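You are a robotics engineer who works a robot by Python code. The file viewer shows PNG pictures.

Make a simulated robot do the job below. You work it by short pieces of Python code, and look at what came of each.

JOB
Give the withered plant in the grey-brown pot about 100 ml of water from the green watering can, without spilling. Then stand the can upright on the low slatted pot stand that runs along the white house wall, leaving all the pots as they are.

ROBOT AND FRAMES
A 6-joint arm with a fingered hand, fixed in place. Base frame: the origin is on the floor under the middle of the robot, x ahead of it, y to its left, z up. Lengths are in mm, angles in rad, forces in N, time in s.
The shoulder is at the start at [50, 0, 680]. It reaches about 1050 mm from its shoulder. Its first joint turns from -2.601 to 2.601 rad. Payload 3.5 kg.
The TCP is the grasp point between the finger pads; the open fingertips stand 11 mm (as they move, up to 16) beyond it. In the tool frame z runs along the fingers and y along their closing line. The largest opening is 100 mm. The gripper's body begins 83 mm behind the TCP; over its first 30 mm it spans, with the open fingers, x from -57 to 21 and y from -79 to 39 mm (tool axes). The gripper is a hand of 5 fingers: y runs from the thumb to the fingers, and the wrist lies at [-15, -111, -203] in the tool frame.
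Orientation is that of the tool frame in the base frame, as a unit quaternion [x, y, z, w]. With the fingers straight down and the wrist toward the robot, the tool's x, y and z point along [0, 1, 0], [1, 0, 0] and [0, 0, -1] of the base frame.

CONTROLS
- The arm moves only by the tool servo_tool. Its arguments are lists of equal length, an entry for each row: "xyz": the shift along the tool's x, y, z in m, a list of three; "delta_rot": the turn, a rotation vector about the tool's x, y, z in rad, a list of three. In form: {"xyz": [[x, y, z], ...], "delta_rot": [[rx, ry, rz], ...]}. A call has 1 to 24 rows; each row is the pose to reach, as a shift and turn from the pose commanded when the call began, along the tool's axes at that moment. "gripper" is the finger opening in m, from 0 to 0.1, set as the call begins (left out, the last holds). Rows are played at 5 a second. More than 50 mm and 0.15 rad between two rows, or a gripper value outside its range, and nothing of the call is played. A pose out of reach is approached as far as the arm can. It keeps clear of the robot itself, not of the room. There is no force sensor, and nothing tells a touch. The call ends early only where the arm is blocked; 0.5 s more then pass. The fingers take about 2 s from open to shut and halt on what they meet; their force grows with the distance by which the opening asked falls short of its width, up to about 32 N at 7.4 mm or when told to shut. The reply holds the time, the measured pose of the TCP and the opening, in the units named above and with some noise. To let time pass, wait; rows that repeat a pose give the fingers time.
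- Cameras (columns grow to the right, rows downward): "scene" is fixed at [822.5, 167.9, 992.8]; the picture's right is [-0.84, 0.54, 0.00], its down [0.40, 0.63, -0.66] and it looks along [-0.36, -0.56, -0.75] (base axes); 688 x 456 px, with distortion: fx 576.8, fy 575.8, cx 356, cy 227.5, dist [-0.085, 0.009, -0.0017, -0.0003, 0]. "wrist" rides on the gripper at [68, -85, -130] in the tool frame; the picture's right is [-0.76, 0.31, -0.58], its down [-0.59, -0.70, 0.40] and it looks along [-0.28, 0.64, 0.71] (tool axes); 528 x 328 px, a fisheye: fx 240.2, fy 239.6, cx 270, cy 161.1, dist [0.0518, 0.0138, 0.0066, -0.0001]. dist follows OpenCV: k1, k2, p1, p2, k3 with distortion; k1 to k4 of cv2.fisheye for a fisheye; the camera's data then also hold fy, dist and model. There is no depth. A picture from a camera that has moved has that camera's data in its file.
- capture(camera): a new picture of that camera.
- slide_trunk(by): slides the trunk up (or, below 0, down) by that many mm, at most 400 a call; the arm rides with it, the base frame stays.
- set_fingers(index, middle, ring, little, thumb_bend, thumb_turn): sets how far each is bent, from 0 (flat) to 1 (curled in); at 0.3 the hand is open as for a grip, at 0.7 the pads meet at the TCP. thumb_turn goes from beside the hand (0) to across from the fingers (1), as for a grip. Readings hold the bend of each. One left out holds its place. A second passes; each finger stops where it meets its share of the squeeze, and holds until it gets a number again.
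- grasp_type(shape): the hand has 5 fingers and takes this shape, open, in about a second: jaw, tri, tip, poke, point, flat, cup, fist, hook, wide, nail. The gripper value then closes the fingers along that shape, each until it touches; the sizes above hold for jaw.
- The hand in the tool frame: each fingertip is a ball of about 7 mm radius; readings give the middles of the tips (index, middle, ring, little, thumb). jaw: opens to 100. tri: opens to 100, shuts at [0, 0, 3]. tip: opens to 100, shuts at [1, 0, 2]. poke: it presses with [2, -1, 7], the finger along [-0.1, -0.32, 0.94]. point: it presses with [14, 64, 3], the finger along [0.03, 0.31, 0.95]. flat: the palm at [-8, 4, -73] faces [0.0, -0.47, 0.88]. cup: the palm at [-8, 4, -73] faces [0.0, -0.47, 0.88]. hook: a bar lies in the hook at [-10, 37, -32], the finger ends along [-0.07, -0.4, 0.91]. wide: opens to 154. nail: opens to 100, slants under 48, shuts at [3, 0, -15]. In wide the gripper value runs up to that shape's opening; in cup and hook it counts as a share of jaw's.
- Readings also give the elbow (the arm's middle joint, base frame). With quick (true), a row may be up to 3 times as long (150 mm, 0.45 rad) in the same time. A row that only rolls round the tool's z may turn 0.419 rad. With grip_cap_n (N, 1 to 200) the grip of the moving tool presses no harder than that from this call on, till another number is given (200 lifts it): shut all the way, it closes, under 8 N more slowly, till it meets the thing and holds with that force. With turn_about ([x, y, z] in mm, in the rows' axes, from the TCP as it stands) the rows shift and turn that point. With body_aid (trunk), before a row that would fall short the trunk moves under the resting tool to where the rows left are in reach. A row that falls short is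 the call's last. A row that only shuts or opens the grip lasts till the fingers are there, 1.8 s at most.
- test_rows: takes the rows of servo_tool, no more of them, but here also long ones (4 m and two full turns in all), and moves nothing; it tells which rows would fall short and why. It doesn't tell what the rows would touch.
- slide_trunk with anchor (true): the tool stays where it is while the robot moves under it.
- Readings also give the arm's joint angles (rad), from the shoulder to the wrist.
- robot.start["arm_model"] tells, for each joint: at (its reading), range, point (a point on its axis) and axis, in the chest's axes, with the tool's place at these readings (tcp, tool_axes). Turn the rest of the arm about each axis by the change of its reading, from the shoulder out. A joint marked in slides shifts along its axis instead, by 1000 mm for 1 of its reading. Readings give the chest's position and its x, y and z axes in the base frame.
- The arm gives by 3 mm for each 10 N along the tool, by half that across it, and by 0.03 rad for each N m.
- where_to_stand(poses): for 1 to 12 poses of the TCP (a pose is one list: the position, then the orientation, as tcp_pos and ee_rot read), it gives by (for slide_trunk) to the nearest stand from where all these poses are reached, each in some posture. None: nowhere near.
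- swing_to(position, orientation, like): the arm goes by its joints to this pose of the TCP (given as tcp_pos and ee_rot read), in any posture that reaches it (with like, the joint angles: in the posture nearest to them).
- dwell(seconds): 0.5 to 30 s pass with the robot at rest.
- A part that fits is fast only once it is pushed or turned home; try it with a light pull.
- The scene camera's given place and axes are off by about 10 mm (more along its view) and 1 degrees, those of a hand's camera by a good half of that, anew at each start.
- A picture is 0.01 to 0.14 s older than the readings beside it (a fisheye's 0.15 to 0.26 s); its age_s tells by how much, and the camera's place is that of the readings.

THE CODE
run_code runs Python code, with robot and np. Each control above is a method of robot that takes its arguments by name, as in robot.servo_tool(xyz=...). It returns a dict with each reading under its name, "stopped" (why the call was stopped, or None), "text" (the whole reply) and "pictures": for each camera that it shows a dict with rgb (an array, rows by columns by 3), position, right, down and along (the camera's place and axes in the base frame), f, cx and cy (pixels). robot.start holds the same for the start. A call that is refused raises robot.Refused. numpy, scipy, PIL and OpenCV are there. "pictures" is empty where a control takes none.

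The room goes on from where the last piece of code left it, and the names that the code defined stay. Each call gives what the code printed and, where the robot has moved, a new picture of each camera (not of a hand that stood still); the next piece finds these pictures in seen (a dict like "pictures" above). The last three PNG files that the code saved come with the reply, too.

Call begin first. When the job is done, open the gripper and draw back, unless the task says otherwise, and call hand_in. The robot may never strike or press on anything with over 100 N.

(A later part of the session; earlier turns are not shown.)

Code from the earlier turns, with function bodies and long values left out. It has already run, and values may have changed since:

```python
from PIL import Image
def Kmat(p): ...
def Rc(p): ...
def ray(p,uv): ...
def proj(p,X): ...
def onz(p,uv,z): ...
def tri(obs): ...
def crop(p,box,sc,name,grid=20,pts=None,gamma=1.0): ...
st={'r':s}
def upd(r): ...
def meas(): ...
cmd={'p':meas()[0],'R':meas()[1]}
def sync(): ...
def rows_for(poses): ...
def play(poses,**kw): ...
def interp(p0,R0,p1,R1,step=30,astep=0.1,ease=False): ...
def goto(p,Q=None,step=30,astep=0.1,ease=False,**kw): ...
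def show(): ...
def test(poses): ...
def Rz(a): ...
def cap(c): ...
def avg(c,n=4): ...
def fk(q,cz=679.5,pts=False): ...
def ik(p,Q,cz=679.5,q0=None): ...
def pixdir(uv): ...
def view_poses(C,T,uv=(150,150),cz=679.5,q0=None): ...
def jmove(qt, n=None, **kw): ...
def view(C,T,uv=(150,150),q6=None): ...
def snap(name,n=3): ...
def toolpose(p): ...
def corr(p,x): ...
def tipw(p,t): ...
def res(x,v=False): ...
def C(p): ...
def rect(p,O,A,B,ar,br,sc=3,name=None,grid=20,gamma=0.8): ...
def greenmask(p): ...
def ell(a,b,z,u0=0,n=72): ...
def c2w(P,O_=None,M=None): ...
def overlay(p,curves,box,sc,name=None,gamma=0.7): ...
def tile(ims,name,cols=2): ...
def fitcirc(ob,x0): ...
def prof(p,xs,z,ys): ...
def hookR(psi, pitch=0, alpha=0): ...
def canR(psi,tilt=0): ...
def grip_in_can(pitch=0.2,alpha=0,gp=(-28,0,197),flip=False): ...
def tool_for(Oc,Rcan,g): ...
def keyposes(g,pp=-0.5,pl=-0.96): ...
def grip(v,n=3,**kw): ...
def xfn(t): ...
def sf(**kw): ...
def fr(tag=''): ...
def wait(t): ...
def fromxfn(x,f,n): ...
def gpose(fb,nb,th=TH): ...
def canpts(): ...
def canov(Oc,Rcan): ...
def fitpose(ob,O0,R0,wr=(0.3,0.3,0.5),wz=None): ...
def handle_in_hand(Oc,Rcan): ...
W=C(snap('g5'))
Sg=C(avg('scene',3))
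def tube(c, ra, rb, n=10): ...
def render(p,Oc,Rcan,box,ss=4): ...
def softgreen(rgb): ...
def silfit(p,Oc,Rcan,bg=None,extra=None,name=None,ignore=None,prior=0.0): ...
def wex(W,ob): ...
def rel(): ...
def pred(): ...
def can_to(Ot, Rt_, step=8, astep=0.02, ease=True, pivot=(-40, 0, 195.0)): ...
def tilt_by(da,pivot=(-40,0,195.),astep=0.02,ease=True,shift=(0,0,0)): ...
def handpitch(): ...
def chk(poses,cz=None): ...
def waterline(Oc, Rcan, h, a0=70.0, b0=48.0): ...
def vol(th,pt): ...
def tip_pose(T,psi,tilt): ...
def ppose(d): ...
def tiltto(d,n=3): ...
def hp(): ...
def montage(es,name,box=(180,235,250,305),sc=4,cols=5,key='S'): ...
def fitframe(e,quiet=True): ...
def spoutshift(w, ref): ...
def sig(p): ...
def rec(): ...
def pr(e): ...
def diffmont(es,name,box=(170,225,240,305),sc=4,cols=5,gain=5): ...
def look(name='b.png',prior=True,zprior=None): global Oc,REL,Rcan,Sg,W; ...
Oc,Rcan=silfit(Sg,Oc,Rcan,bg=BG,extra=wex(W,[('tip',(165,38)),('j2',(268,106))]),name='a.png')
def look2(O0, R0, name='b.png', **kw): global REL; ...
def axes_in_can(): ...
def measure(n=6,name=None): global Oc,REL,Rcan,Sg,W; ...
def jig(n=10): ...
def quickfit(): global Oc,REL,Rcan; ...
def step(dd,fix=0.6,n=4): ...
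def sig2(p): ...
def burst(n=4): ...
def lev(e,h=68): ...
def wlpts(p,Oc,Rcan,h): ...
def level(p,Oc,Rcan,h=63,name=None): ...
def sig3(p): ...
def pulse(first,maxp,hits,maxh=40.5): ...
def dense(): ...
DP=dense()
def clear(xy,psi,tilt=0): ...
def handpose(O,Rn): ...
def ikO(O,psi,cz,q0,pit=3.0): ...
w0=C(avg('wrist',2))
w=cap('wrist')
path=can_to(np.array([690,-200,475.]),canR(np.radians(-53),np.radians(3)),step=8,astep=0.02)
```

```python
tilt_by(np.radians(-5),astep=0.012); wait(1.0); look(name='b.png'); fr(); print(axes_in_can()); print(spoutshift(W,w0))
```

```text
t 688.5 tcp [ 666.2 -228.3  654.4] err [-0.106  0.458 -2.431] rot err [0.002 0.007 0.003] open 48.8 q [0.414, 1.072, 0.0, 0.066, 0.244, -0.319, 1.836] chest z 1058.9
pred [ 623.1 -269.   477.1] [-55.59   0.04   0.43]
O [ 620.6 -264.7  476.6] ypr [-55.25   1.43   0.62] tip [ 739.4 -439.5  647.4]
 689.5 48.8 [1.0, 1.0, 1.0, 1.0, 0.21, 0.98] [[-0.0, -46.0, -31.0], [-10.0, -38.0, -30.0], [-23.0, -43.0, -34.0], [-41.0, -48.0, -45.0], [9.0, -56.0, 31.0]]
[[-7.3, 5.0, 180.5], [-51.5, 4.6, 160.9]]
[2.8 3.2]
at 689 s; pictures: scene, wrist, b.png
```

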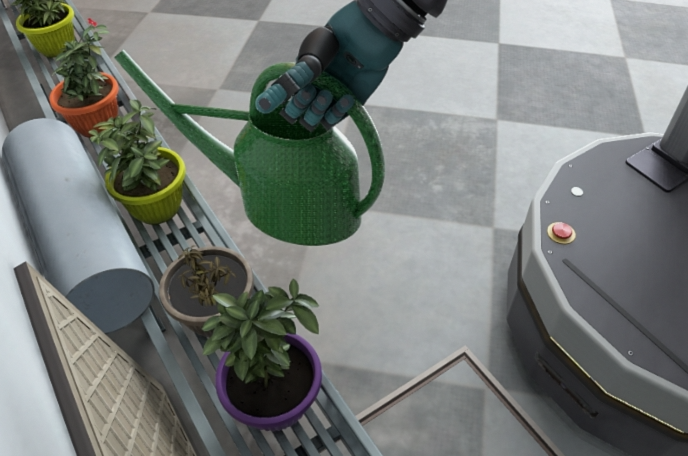

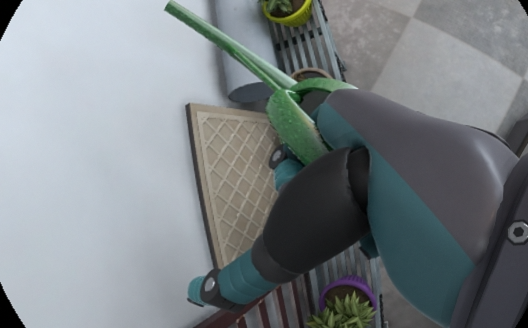

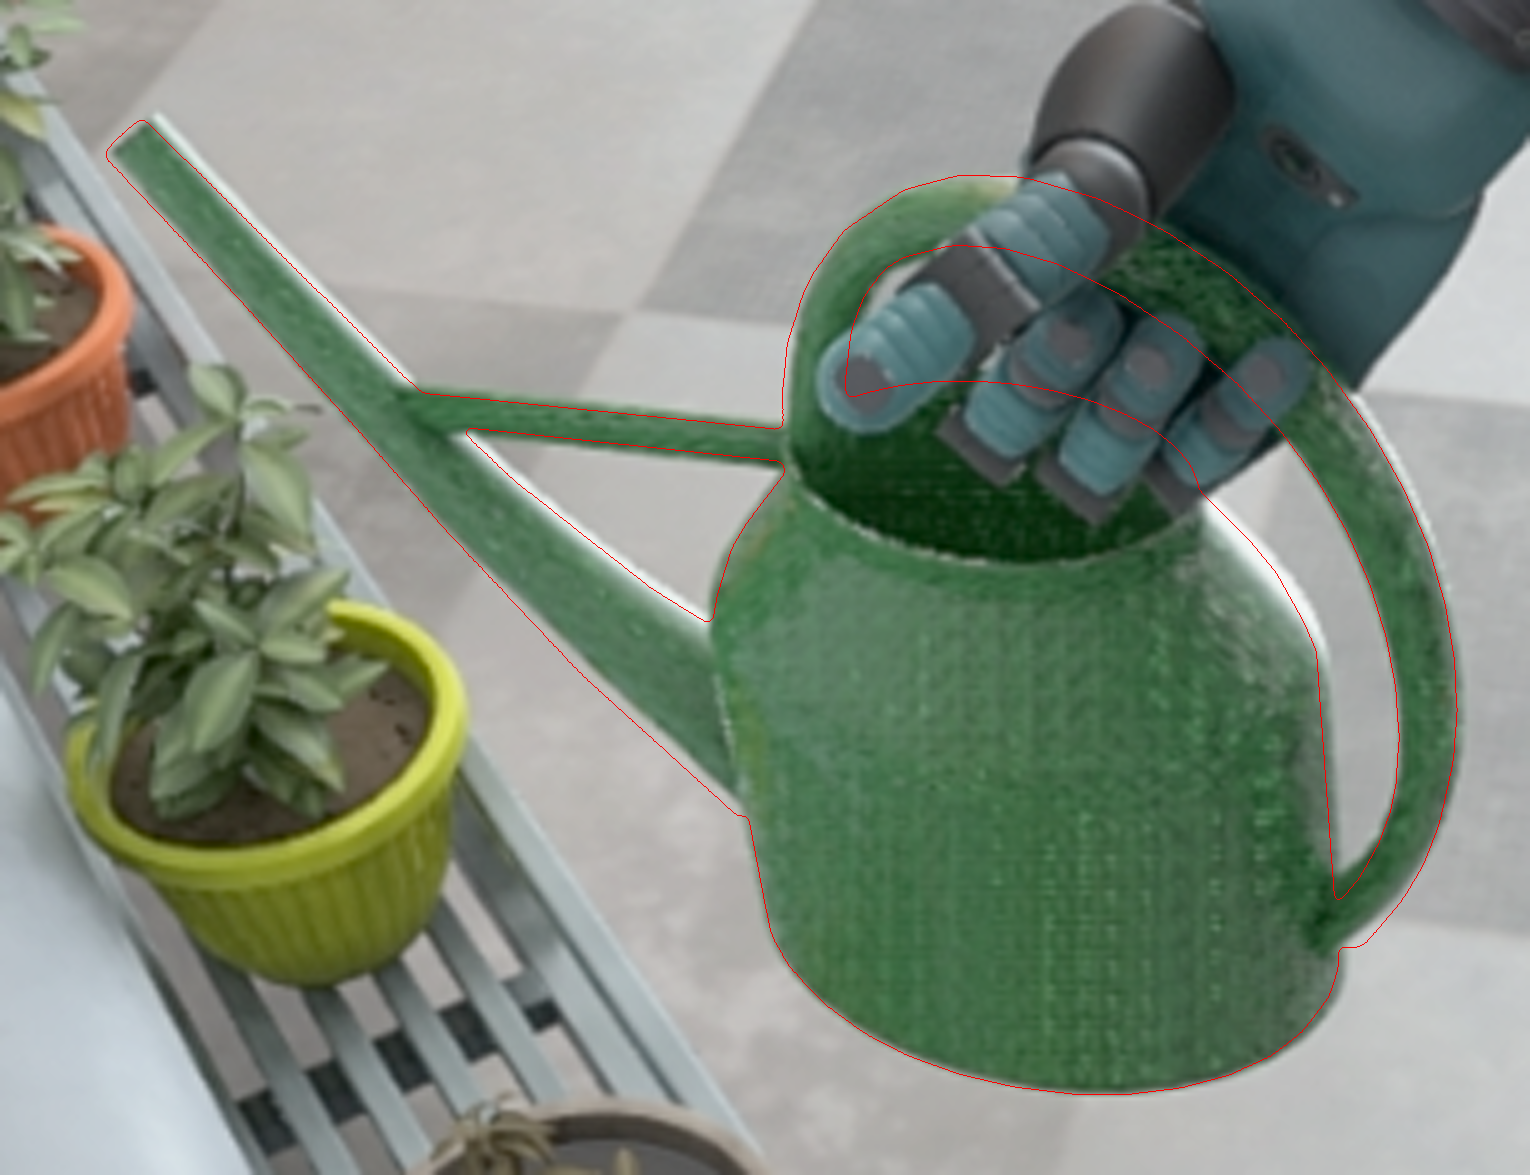

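```python
def can_shift(O,psi=None,**kw):
    Op,Rp=pred(); y=Rp.as_euler('ZYX')[0]
    Rn=Rp if psi is None else Rz(np.radians(psi)-y)*Rp
    return can_to(np.array(O,float),Rn,**kw)
path=can_shift((690,-210,478),-52.5,step=8,astep=0.015); print(len(path)); e=chk(path)
if e<0.01:
    play(path); wait(0.5); show()
    r=upd(robot.slide_trunk(by=-200,anchor=True)); wait(1.0); show(); 
    look(name='b.png'); fr(); print(axes_in_can()); print(spoutshift(W,w0))
```

```text
18
    ([0.41, 1.07, 0.0, 0.06, 0.25, -0.31, 1.84], np.float64(0.0))
    ([0.4, 1.08, 0.0, 0.07, 0.22, -0.32, 1.87], np.float64(0.0))
    ([0.37, 1.09, 0.0, 0.08, 0.17, -0.32, 1.93], np.float64(0.0))
    ([0.33, 1.1, 0.0, 0.09, 0.12, -0.33, 2.0], np.float64(0.0))
    ([0.3, 1.11, 0.0, 0.1, 0.07, -0.33, 2.06], np.float64(0.0))
    ([0.28, 1.11, 0.0, 0.1, 0.05, -0.34, 2.09], np.float64(0.0))
    ([0.28, 1.11, 0.0, 0.1, 0.04, -0.34, 2.09], np.float64(0.0))
t 693.7 tcp [ 734.  -171.   655.5] err [ 0.021  0.863 -2.704] rot err [-0.002  0.008 -0.001] open 48.8 q [0.279, 1.11, 0.0, 0.106, 0.04, -0.346, 2.094] chest z 1059.3
t 698.1 tcp [ 733.9 -171.4  656.2] err [-0.079  0.463 -2.004] rot err [-0.     0.005  0.004] open 48.8 q [0.279, 1.454, 0.0, 0.047, 0.024, -0.686, 2.114] chest z 859.5
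pred [ 690.5 -210.4  478.5] [-52.45   1.28   0.7 ]
O [ 684.5 -202.8  478. ] ypr [-52.74   4.11   0.71] tip [ 815.4 -378.5  638.7]
 698.1 48.8 [1.0, 1.0, 1.0, 1.0, 0.14, 0.97] [[-0.0, -46.0, -31.0], [-10.0, -38.0, -30.0], [-23.0, -43.0, -34.0], [-41.0, -48.0, -45.0], [9.0, -56.0, 31.0]]
[[-6.6, 5.3, 181.0], [-49.9, 4.6, 159.4]]
[6.8 6.6]
at 698 s; pictures: scene, wrist, b.png
```

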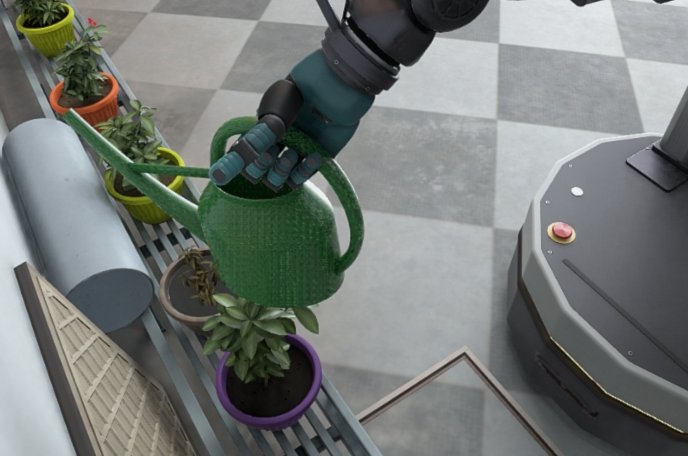

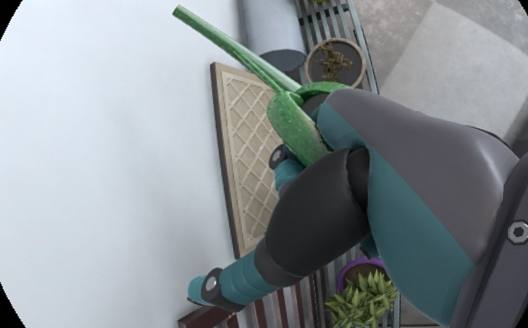

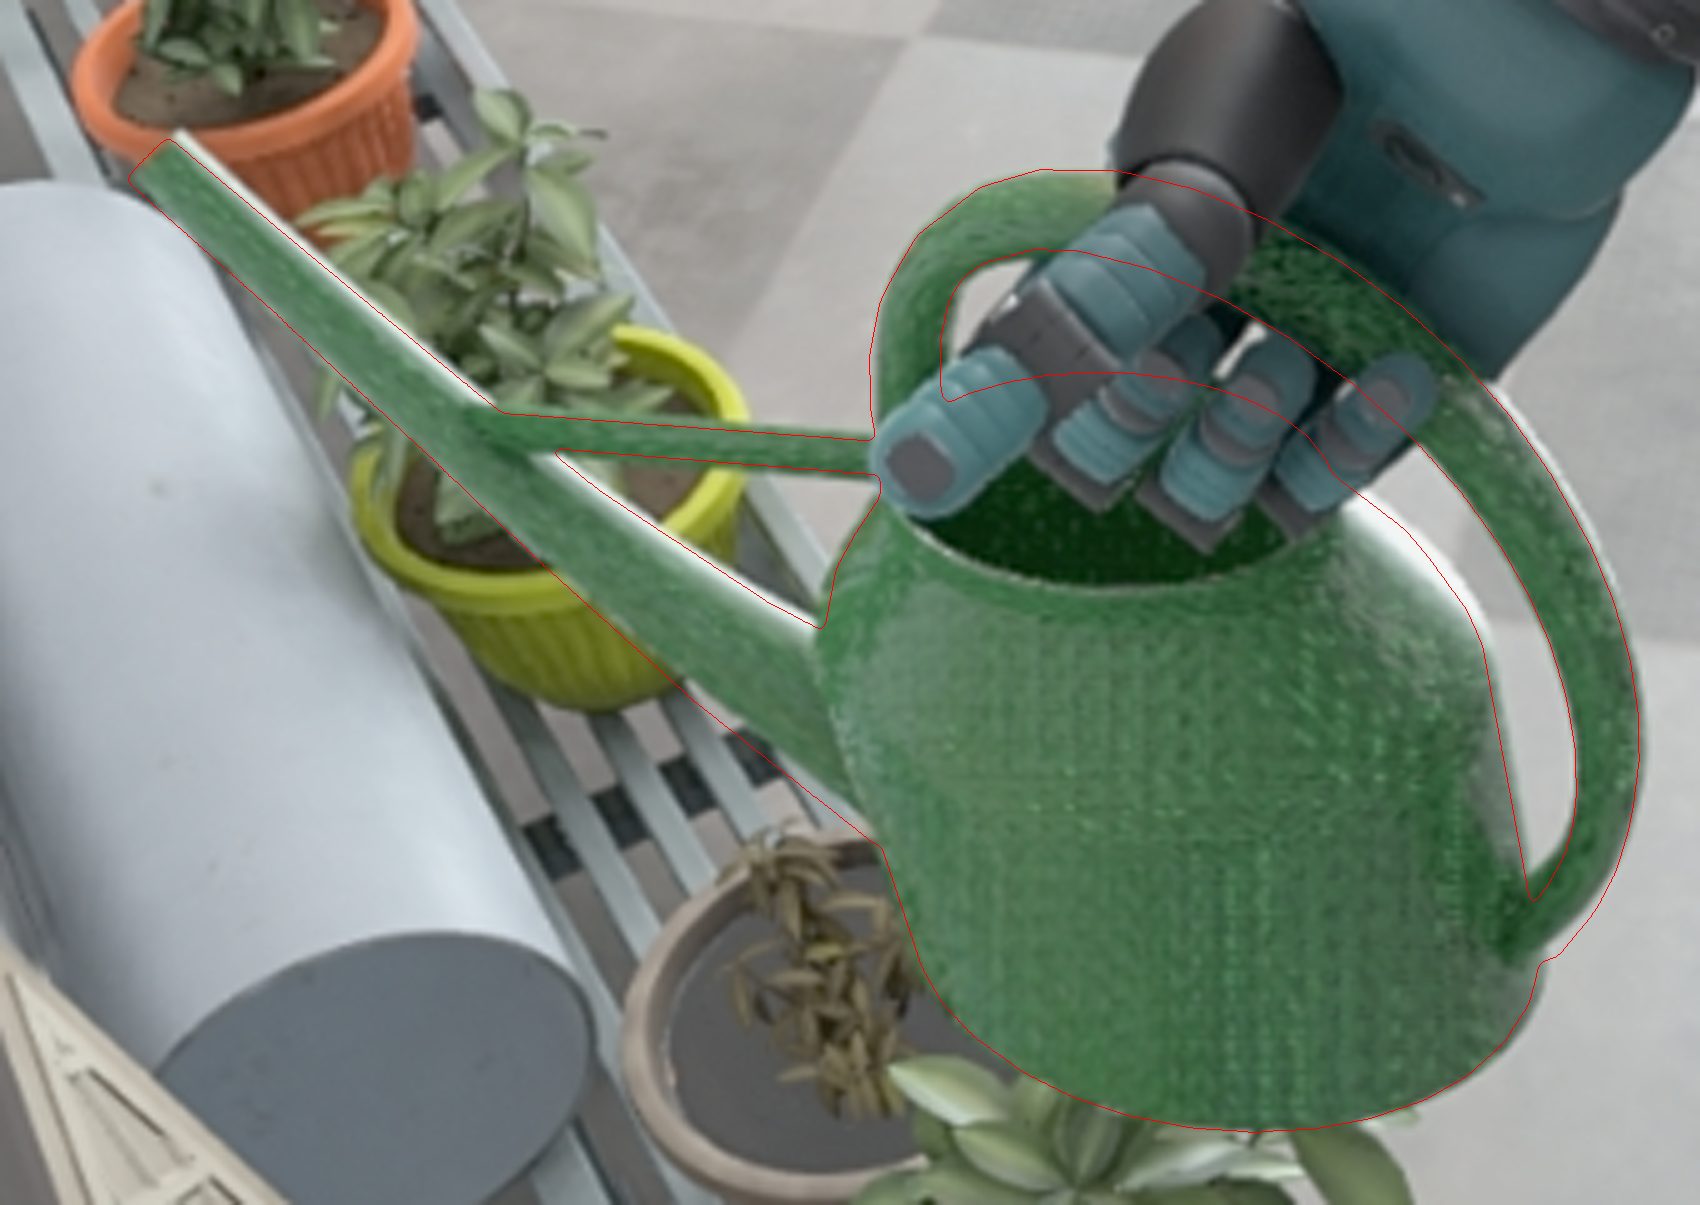

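```python
res=[]
for psi in (-46,-49,-52,-55,-58,-61):
    best=None
    for x in range(735,756,3):
        for y in range(-72,-44,3):
            a=clear((x,y),psi,4); b=clear((x,y),psi,0)
            m={k:min(a[k],b[k]) for k in a}
            sc=min(m['P1'],m['P2'],m['front'],m['back']+3,m['panel'])
            if best is None or sc>best[0]: best=(sc,x,y,m)
    print(psi,best)
print(DP.shape, DP.min(0), DP.max(0))
```

```text
-46 (11, 741, -72, {'P1': 16, 'P2': 46, 'front': 11, 'back': 16, 'panel': 12, 'leaf1': 17})
-49 (17, 744, -69, {'P1': 18, 'P2': 37, 'front': 17, 'back': 16, 'panel': 18, 'leaf1': 20})
-52 (21, 744, -63, {'P1': 22, 'P2': 28, 'front': 21, 'back': 18, 'panel': 26, 'leaf1': 24})
-55 (21, 744, -60, {'P1': 22, 'P2': 21, 'front': 24, 'back': 21, 'panel': 35, 'leaf1': 26})
-58 (19, 750, -63, {'P1': 20, 'P2': 19, 'front': 34, 'back': 16, 'panel': 39, 'leaf1': 23})
-61 (16, 753, -63, {'P1': 16, 'P2': 16, 'front': 38, 'back': 14, 'panel': 46, 'leaf1': 20})
(3600, 3) [-101.293  -50.       0.   ] [211.191  50.    205.489]
at 698 s; pictures: none, as the robot has not moved
```

```python
path=can_shift((745,-62,478),-53.5,step=8,astep=0.015); print(len(path)); e=chk(path)
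if e<0.01:
    play(path); wait(1.5); show()
    look(name='b.png'); fr(); print(axes_in_can()); print(spoutshift(W,w0))
```

```text
32
    ([0.28, 1.46, 0.0, 0.05, 0.02, -0.69, 2.12], np.float64(0.0))
    ([0.25, 1.46, 0.0, 0.05, -0.01, -0.69, 2.16], np.float64(0.0))
    ([0.2, 1.46, 0.0, 0.05, -0.07, -0.69, 2.24], np.float64(0.0))
    ([0.13, 1.46, 0.0, 0.06, -0.14, -0.7, 2.35], np.float64(0.0))
    ([0.07, 1.46, 0.0, 0.07, -0.21, -0.71, 2.45], np.float64(0.0))
    ([0.02, 1.47, 0.0, 0.08, -0.26, -0.73, 2.52], np.float64(0.0))
    ([0.0, 1.47, 0.0, 0.09, -0.28, -0.73, 2.55], np.float64(0.0))
    ([0.0, 1.47, 0.0, 0.09, -0.28, -0.73, 2.55], np.float64(0.0))
t 706.4 tcp [795.9 -31.3 655. ] err [ 1.048  0.406 -3.205] rot err [0.003 0.007 0.005] open 48.6 q [0.005, 1.463, 0.0, 0.089, -0.267, -0.733, 2.541] chest z 859.5
pred [745.7 -61.6 476.8] [-53.45   4.31   0.69]
O [740.9 -58.9 478.9] ypr [-53.94   5.37  -0.28] tip [ 872.6 -238.3  634.8]
 706.4 48.6 [1.0, 1.0, 1.0, 1.0, 0.19, 0.98] [[-0.0, -46.0, -31.0], [-10.0, -38.0, -30.0], [-23.0, -43.0, -34.0], [-41.0, -48.0, -45.0], [9.0, -56.0, 31.0]]
[[-4.8, 4.6, 179.3], [-47.6, 3.9, 156.8]]
[8.4 6.2]
at 706 s; pictures: scene, wrist
```

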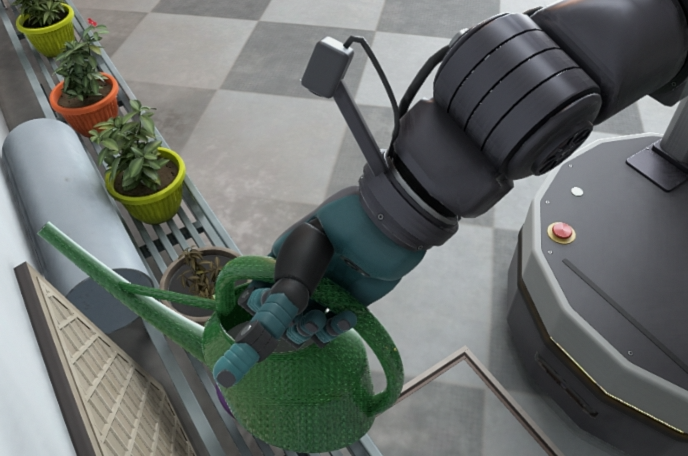

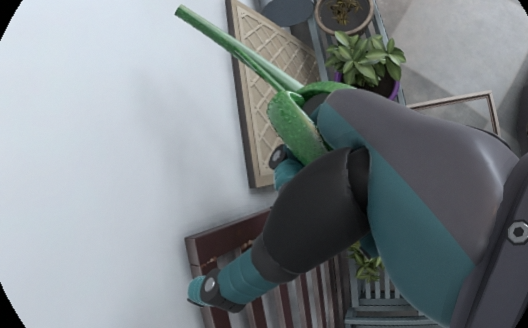

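```python
def circ(c,r,z,n=90):
    t=np.linspace(0,2*np.pi,n); return np.c_[c[0]+r*np.cos(t),c[1]+r*np.sin(t),np.full(n,z)]
def line(a,b,n=80): return np.linspace(a,b,n)
ENV=[(circ((721.5,-220),75,247),'magenta'),(circ((723,117),75,247),'magenta'),(circ((728,-415),75,247),'magenta'),
     (line([645,-500,204],[645,300,204]),'orange'),(line([659,-500,204],[659,300,204]),'orange'),(line([823,-500,163],[823,300,163]),'blue'),(line([842,-500,163],[842,300,163]),'blue'),
     (line([930,-430,429],[930,-28,429]),'red')]
im=Image.open('b.png'); print(im.size); im.resize((im.size[0]*2//3,im.size[1]*2//3)).save('c.png')
overlay(W,ENV+canov(Oc,Rcan)[1:],(100,0,528,328),3,'a.png',gamma=0.8)
```

```text
(2010, 1270)
at 706 s; pictures: c.png, a.png
```

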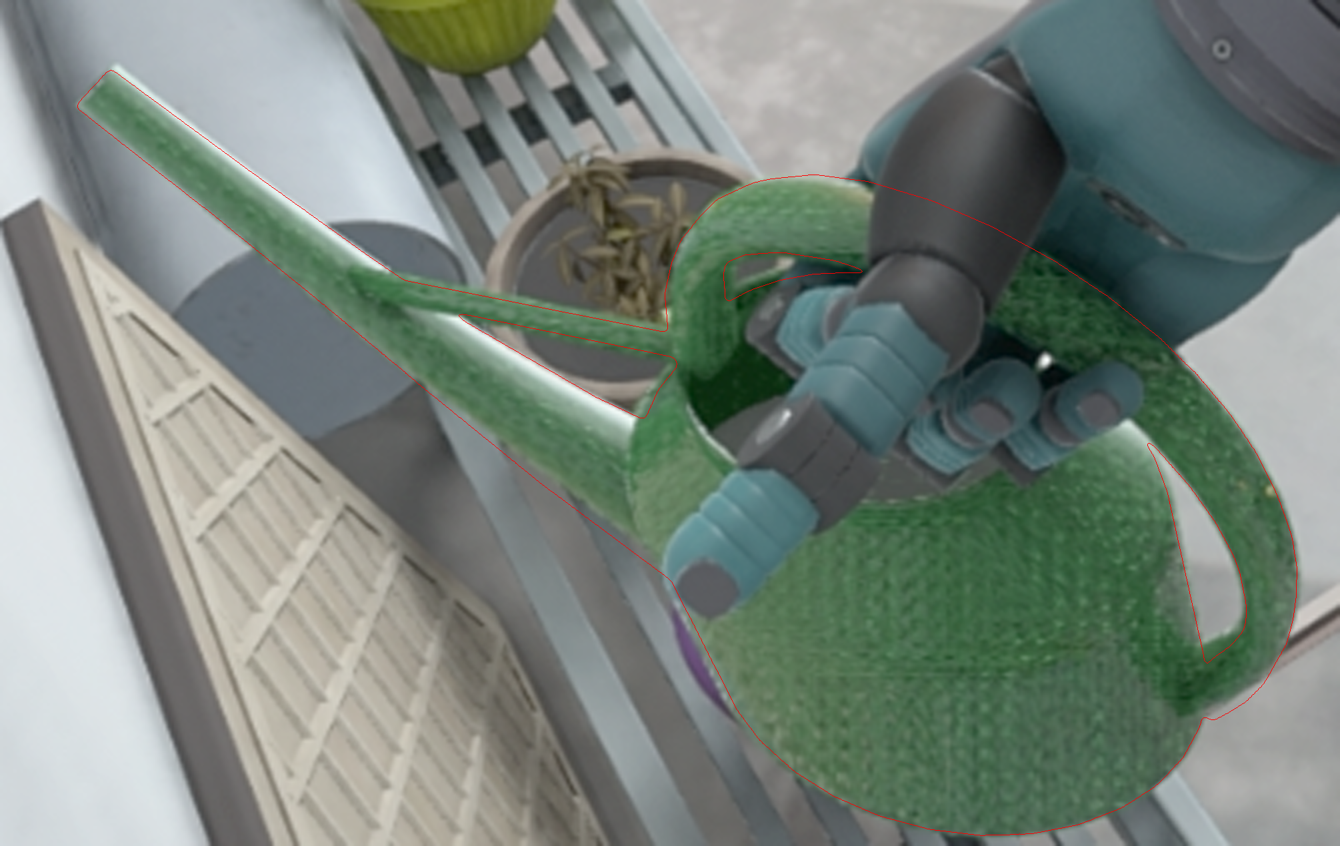

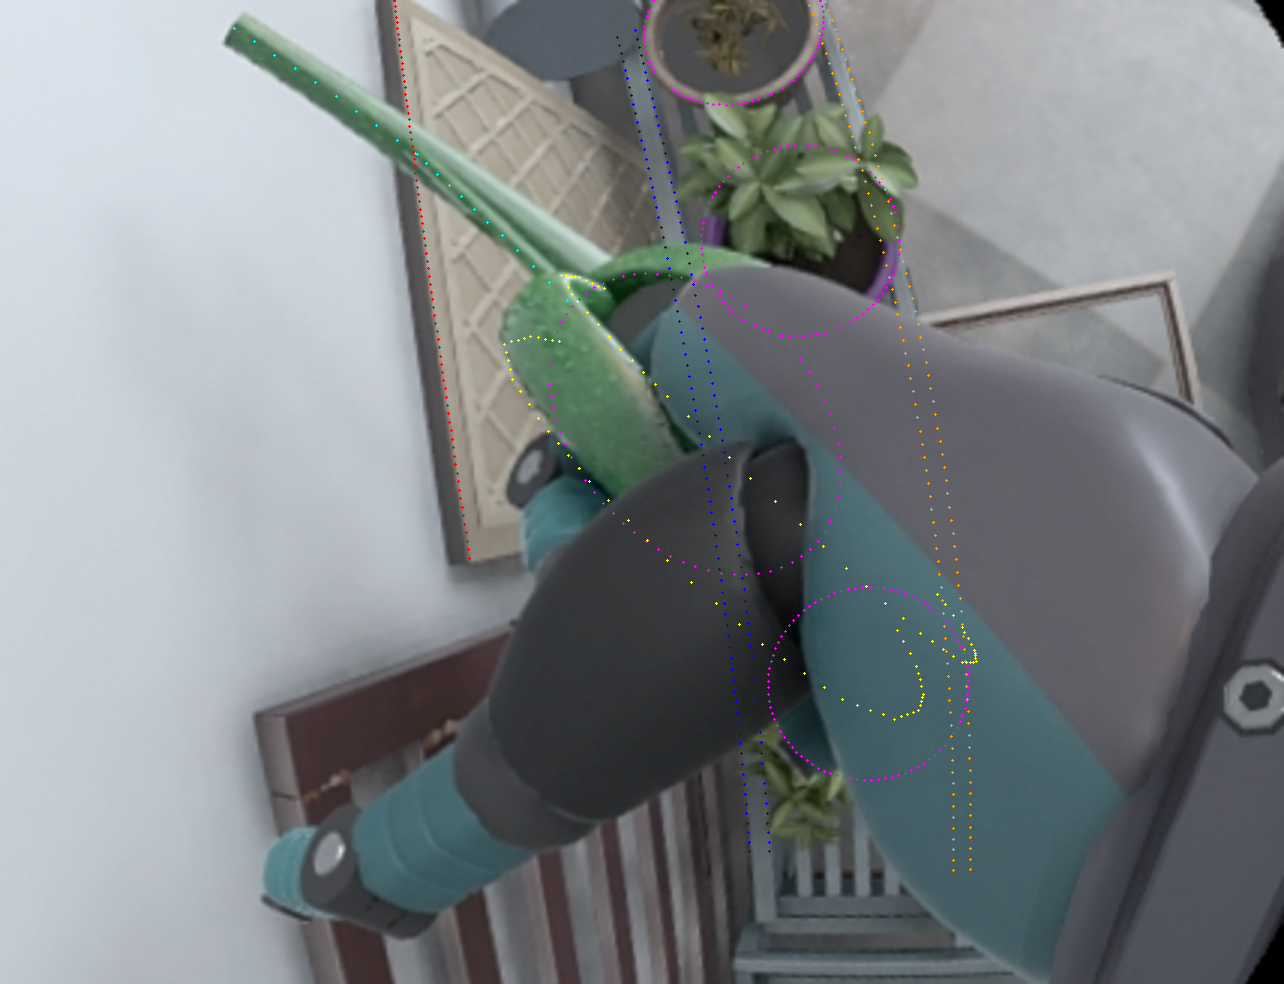

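```python
path=can_shift((744,-62,479),-53.5,step=2,astep=0.01); play(path); wait(0.5)
cp=cmd['p'].copy(); c0=st['r']['chest position'][2]
r=upd(robot.slide_trunk(by=-110)); wait(1.0); cmd['p']=cp+[0,0,-110]; show()
look(name='b.png'); fr(); print(spoutshift(W,w0))
im=Image.open('b.png'); im.resize((im.size[0]*2//3,im.size[1]*2//3)).save('c.png')
overlay(W,ENV+canov(Oc,Rcan)[1:],(100,0,528,328),3,'a.png',gamma=0.8)
print(clear(Oc[:2],Rcan.as_euler('ZYX',degrees=True)[0],Rcan.as_euler('ZYX',degrees=True)[1]))
```

```text
t 710.9 tcp [798.  -33.7 546. ] err [ 0.234  0.662 -2.258] rot err [ 0.003  0.006 -0.   ] open 48.6 q [0.009, 1.468, 0.0, 0.091, -0.262, -0.735, 2.532] chest z 748.2
pred [743.2 -61.4 369.9] [-53.79   5.36  -0.21]
O [743.2 -63.3 368.1] ypr [-53.3    5.21  -0.81] tip [ 878.  -239.8  524.6]
 710.9 48.6 [1.0, 1.0, 1.0, 1.0, 0.19, 0.98] [[-0.0, -46.0, -31.0], [-10.0, -38.0, -30.0], [-23.0, -43.0, -34.0], [-41.0, -48.0, -45.0], [9.0, -56.0, 31.0]]
[7.4 6.6]
{'P1': 20, 'P2': 32, 'front': 26, 'back': 19, 'panel': 28, 'leaf1': 22}
at 711 s; pictures: scene, wrist, b.png, c.png, a.png
```

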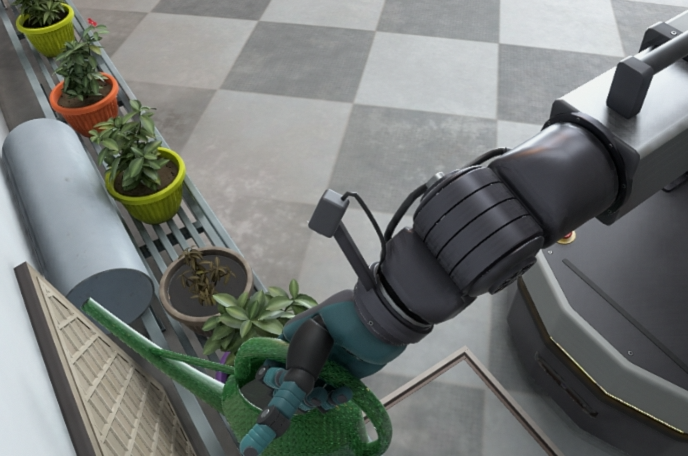

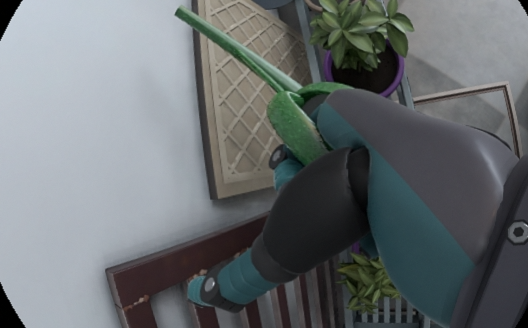

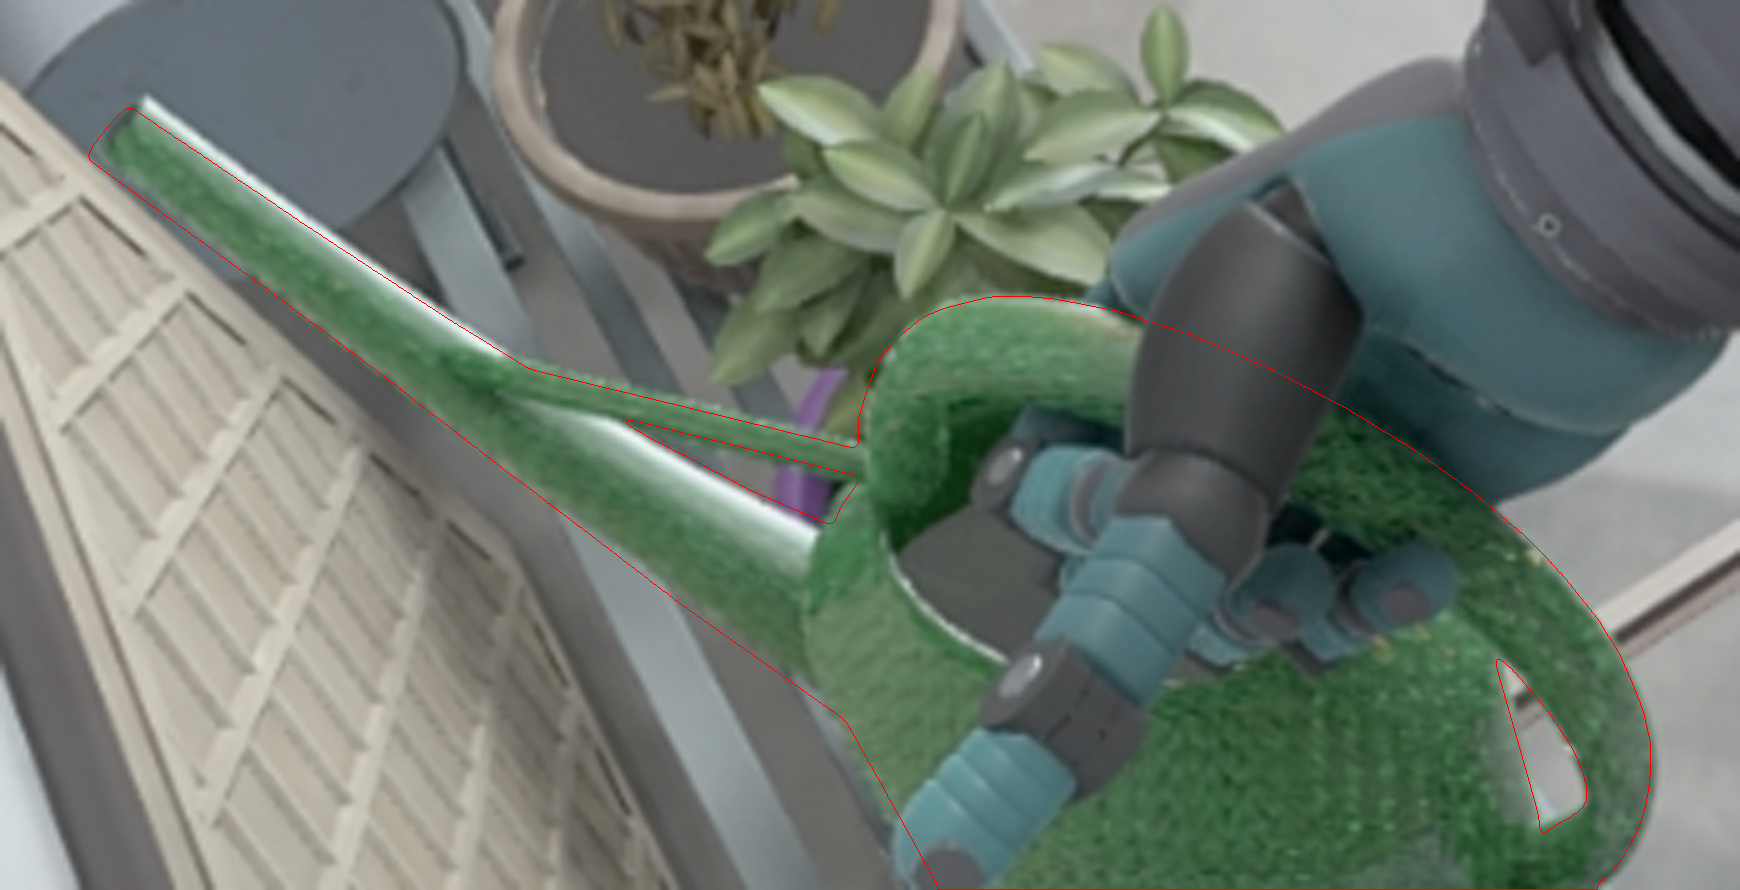

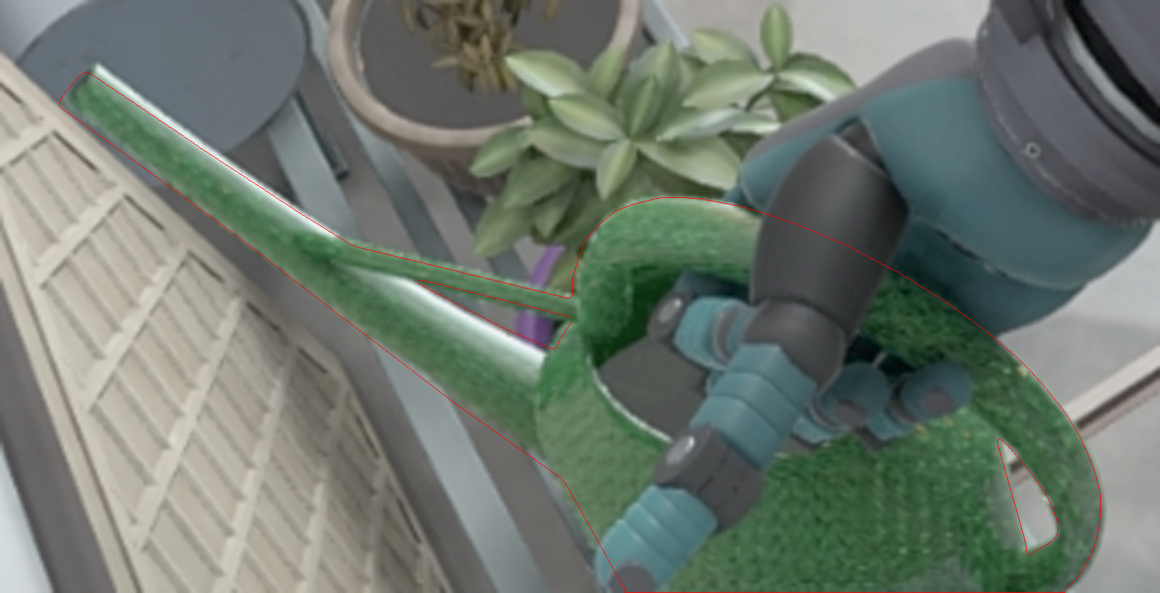

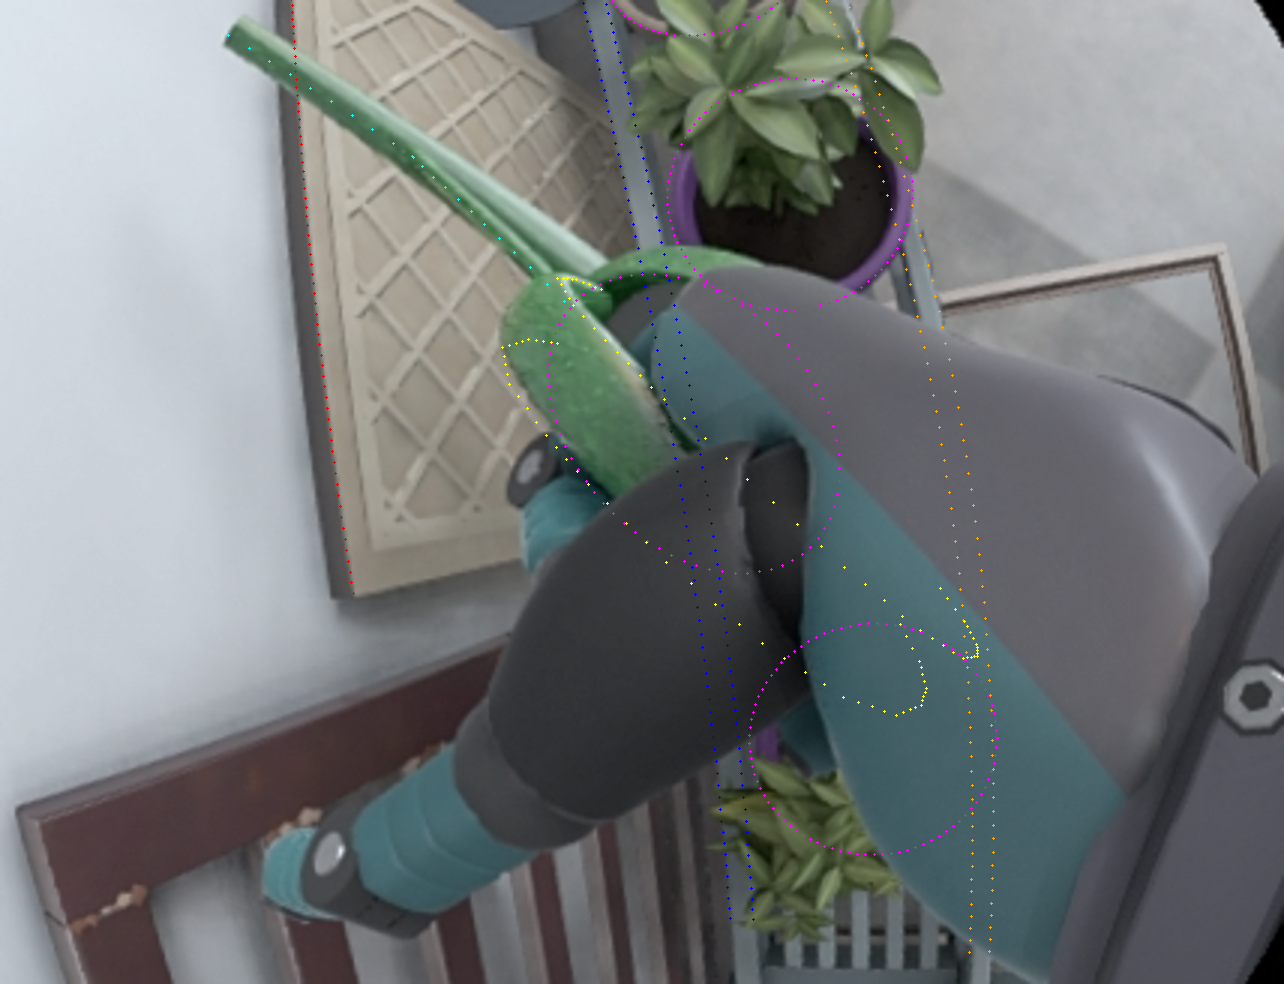

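```python
w1=W
def chkpics(tag=''):
    global W,Sg
    W=C(avg('wrist',2)); Sg=C(avg('scene',2)); Op,Rp=pred()
    print(tag,'can',Op.round(1),Rp.as_euler('ZYX',degrees=True).round(1),'shift',spoutshift(W,w1),'bend',st['r']['bend'])
    overlay(W,ENV+canov(Op,Rp)[1:],(100,0,528,328),2.5,'a.png',gamma=0.8)
    overlay(Sg,canov(Op,Rp)[2:],(90,220,450,456),3.5,'b.png',gamma=0.8)
goto(cmd['p']+[0.5,3,0],step=1.5); wait(0.5)
cp=cmd['p'].copy()
r=upd(robot.slide_trunk(by=-100)); wait(1.0); cmd['p']=cp+[0,0,-100]; show(); chkpics()
```

```text
t 712.0 tcp [798.5 -30.7 545.3] err [ 0.234  0.662 -2.958] rot err [ 0.003  0.005 -0.004] open 48.6 q [0.003, 1.468, 0.0, 0.091, -0.267, -0.738, 2.543] chest z 748.2
t 715.2 tcp [798.3 -30.5 445.5] err [ 0.034  0.862 -2.758] rot err [ 0.003  0.007 -0.003] open 48.7 q [0.005, 1.466, 0.0, 0.091, -0.267, -0.737, 2.541] chest z 648.9
 can [743.3 -60.  267.7] [-53.4   5.2  -0.9] shift [-0.4  0.4] bend [1.0, 1.0, 1.0, 1.0, 0.09, 0.96]
at 715 s; pictures: scene, wrist, a.png, b.png
```

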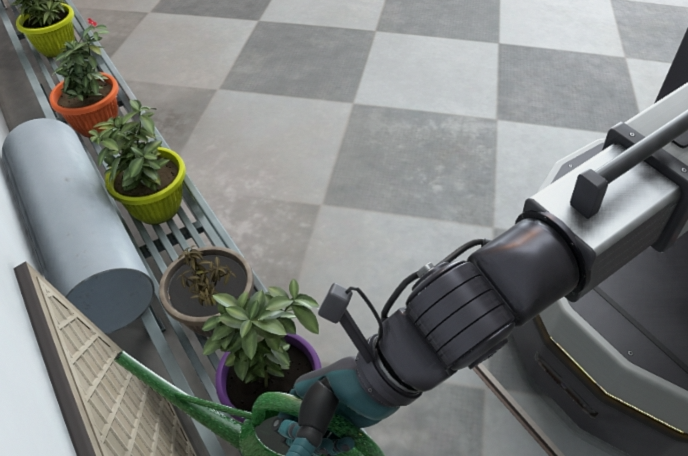

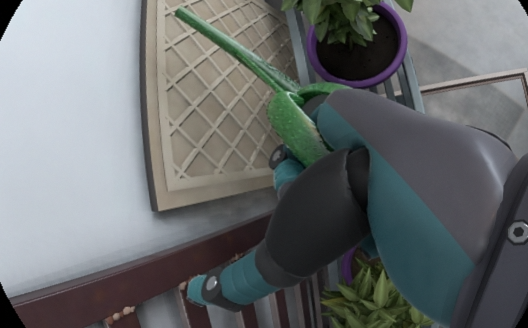

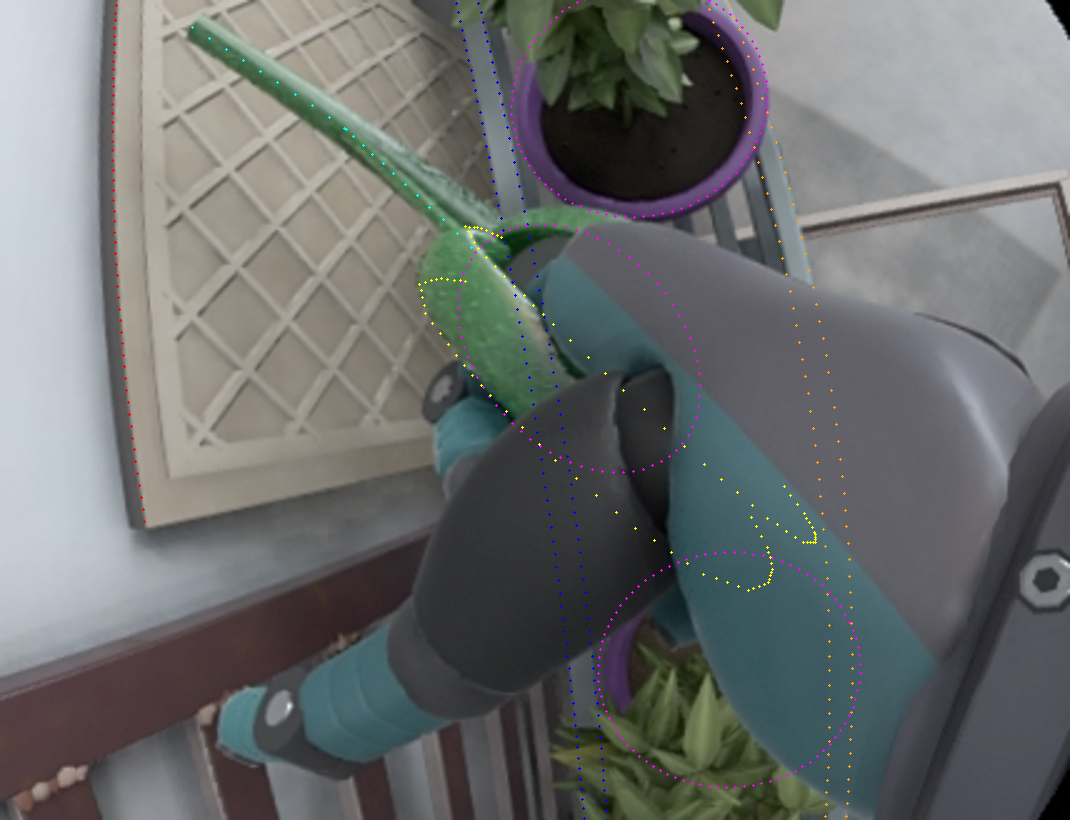

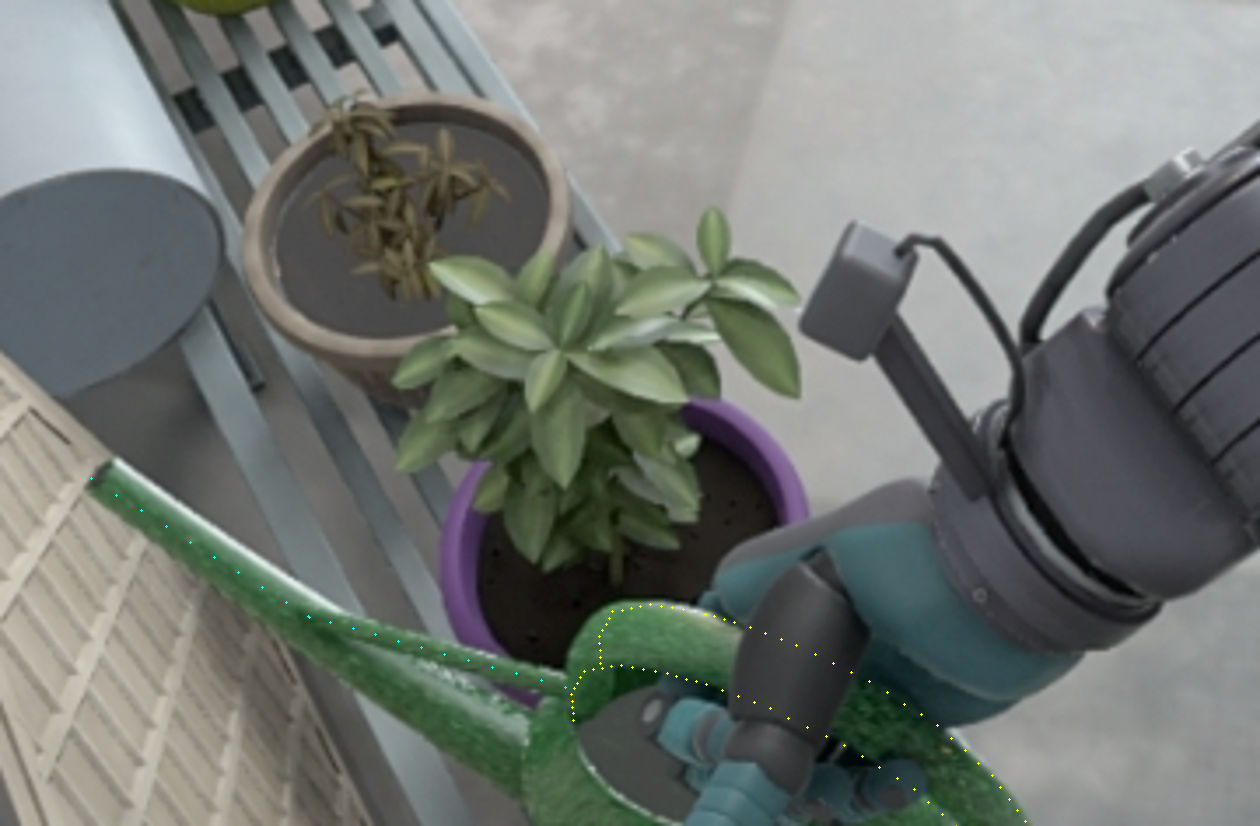

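```python
for dz in (-35,-30,-30):
    goto(cmd['p']+[0,0,dz],step=5,ease=True); wait(0.5)
    w=C(avg('wrist',2)); sh=spoutshift(w,w1); print(pred()[0].round(1),sh,st['r']['bend'])
    if np.abs(sh).max()>2.5: print('shifted'); break
chkpics()
```

```text
t 717.7 tcp [797.6 -30.9 410.3] err [-0.666  0.462 -2.958] rot err [ 0.002  0.007 -0.001] open 48.7 q [0.003, 1.405, 0.0, 0.096, -0.288, -0.677, 2.567] chest z 648.8
[742.7 -60.7 232.6] [-0.2  0. ] [1.0, 1.0, 1.0, 1.0, 0.09, 0.96]
t 720.5 tcp [797.3 -30.4 379.2] err [-0.966  0.962 -4.058] rot err [ 0.002  0.007 -0.001] open 49.0 q [0.003, 1.353, 0.0, 0.101, -0.307, -0.628, 2.594] chest z 648.8
[742.4 -59.9 201.3] [-0.8  0.4] [1.0, 1.0, 1.0, 1.0, 0.22, 0.99]
t 723.9 tcp [796.8 -30.2 351.6] err [-1.466  1.162 -1.658] rot err [ 0.002  0.007 -0.001] open 49.0 q [0.003, 1.306, 0.0, 0.108, -0.33, -0.583, 2.62] chest z 648.9
[742.  -59.8 173.7] [-0.6  0. ] [1.0, 1.0, 1.0, 1.0, 0.19, 0.98]
 can [742.  -59.8 173.7] [-53.5   5.1  -0.8] shift [-0.6  0. ] bend [1.0, 1.0, 1.0, 1.0, 0.19, 0.98]
at 724 s; pictures: scene, wrist, a.png, b.png
```

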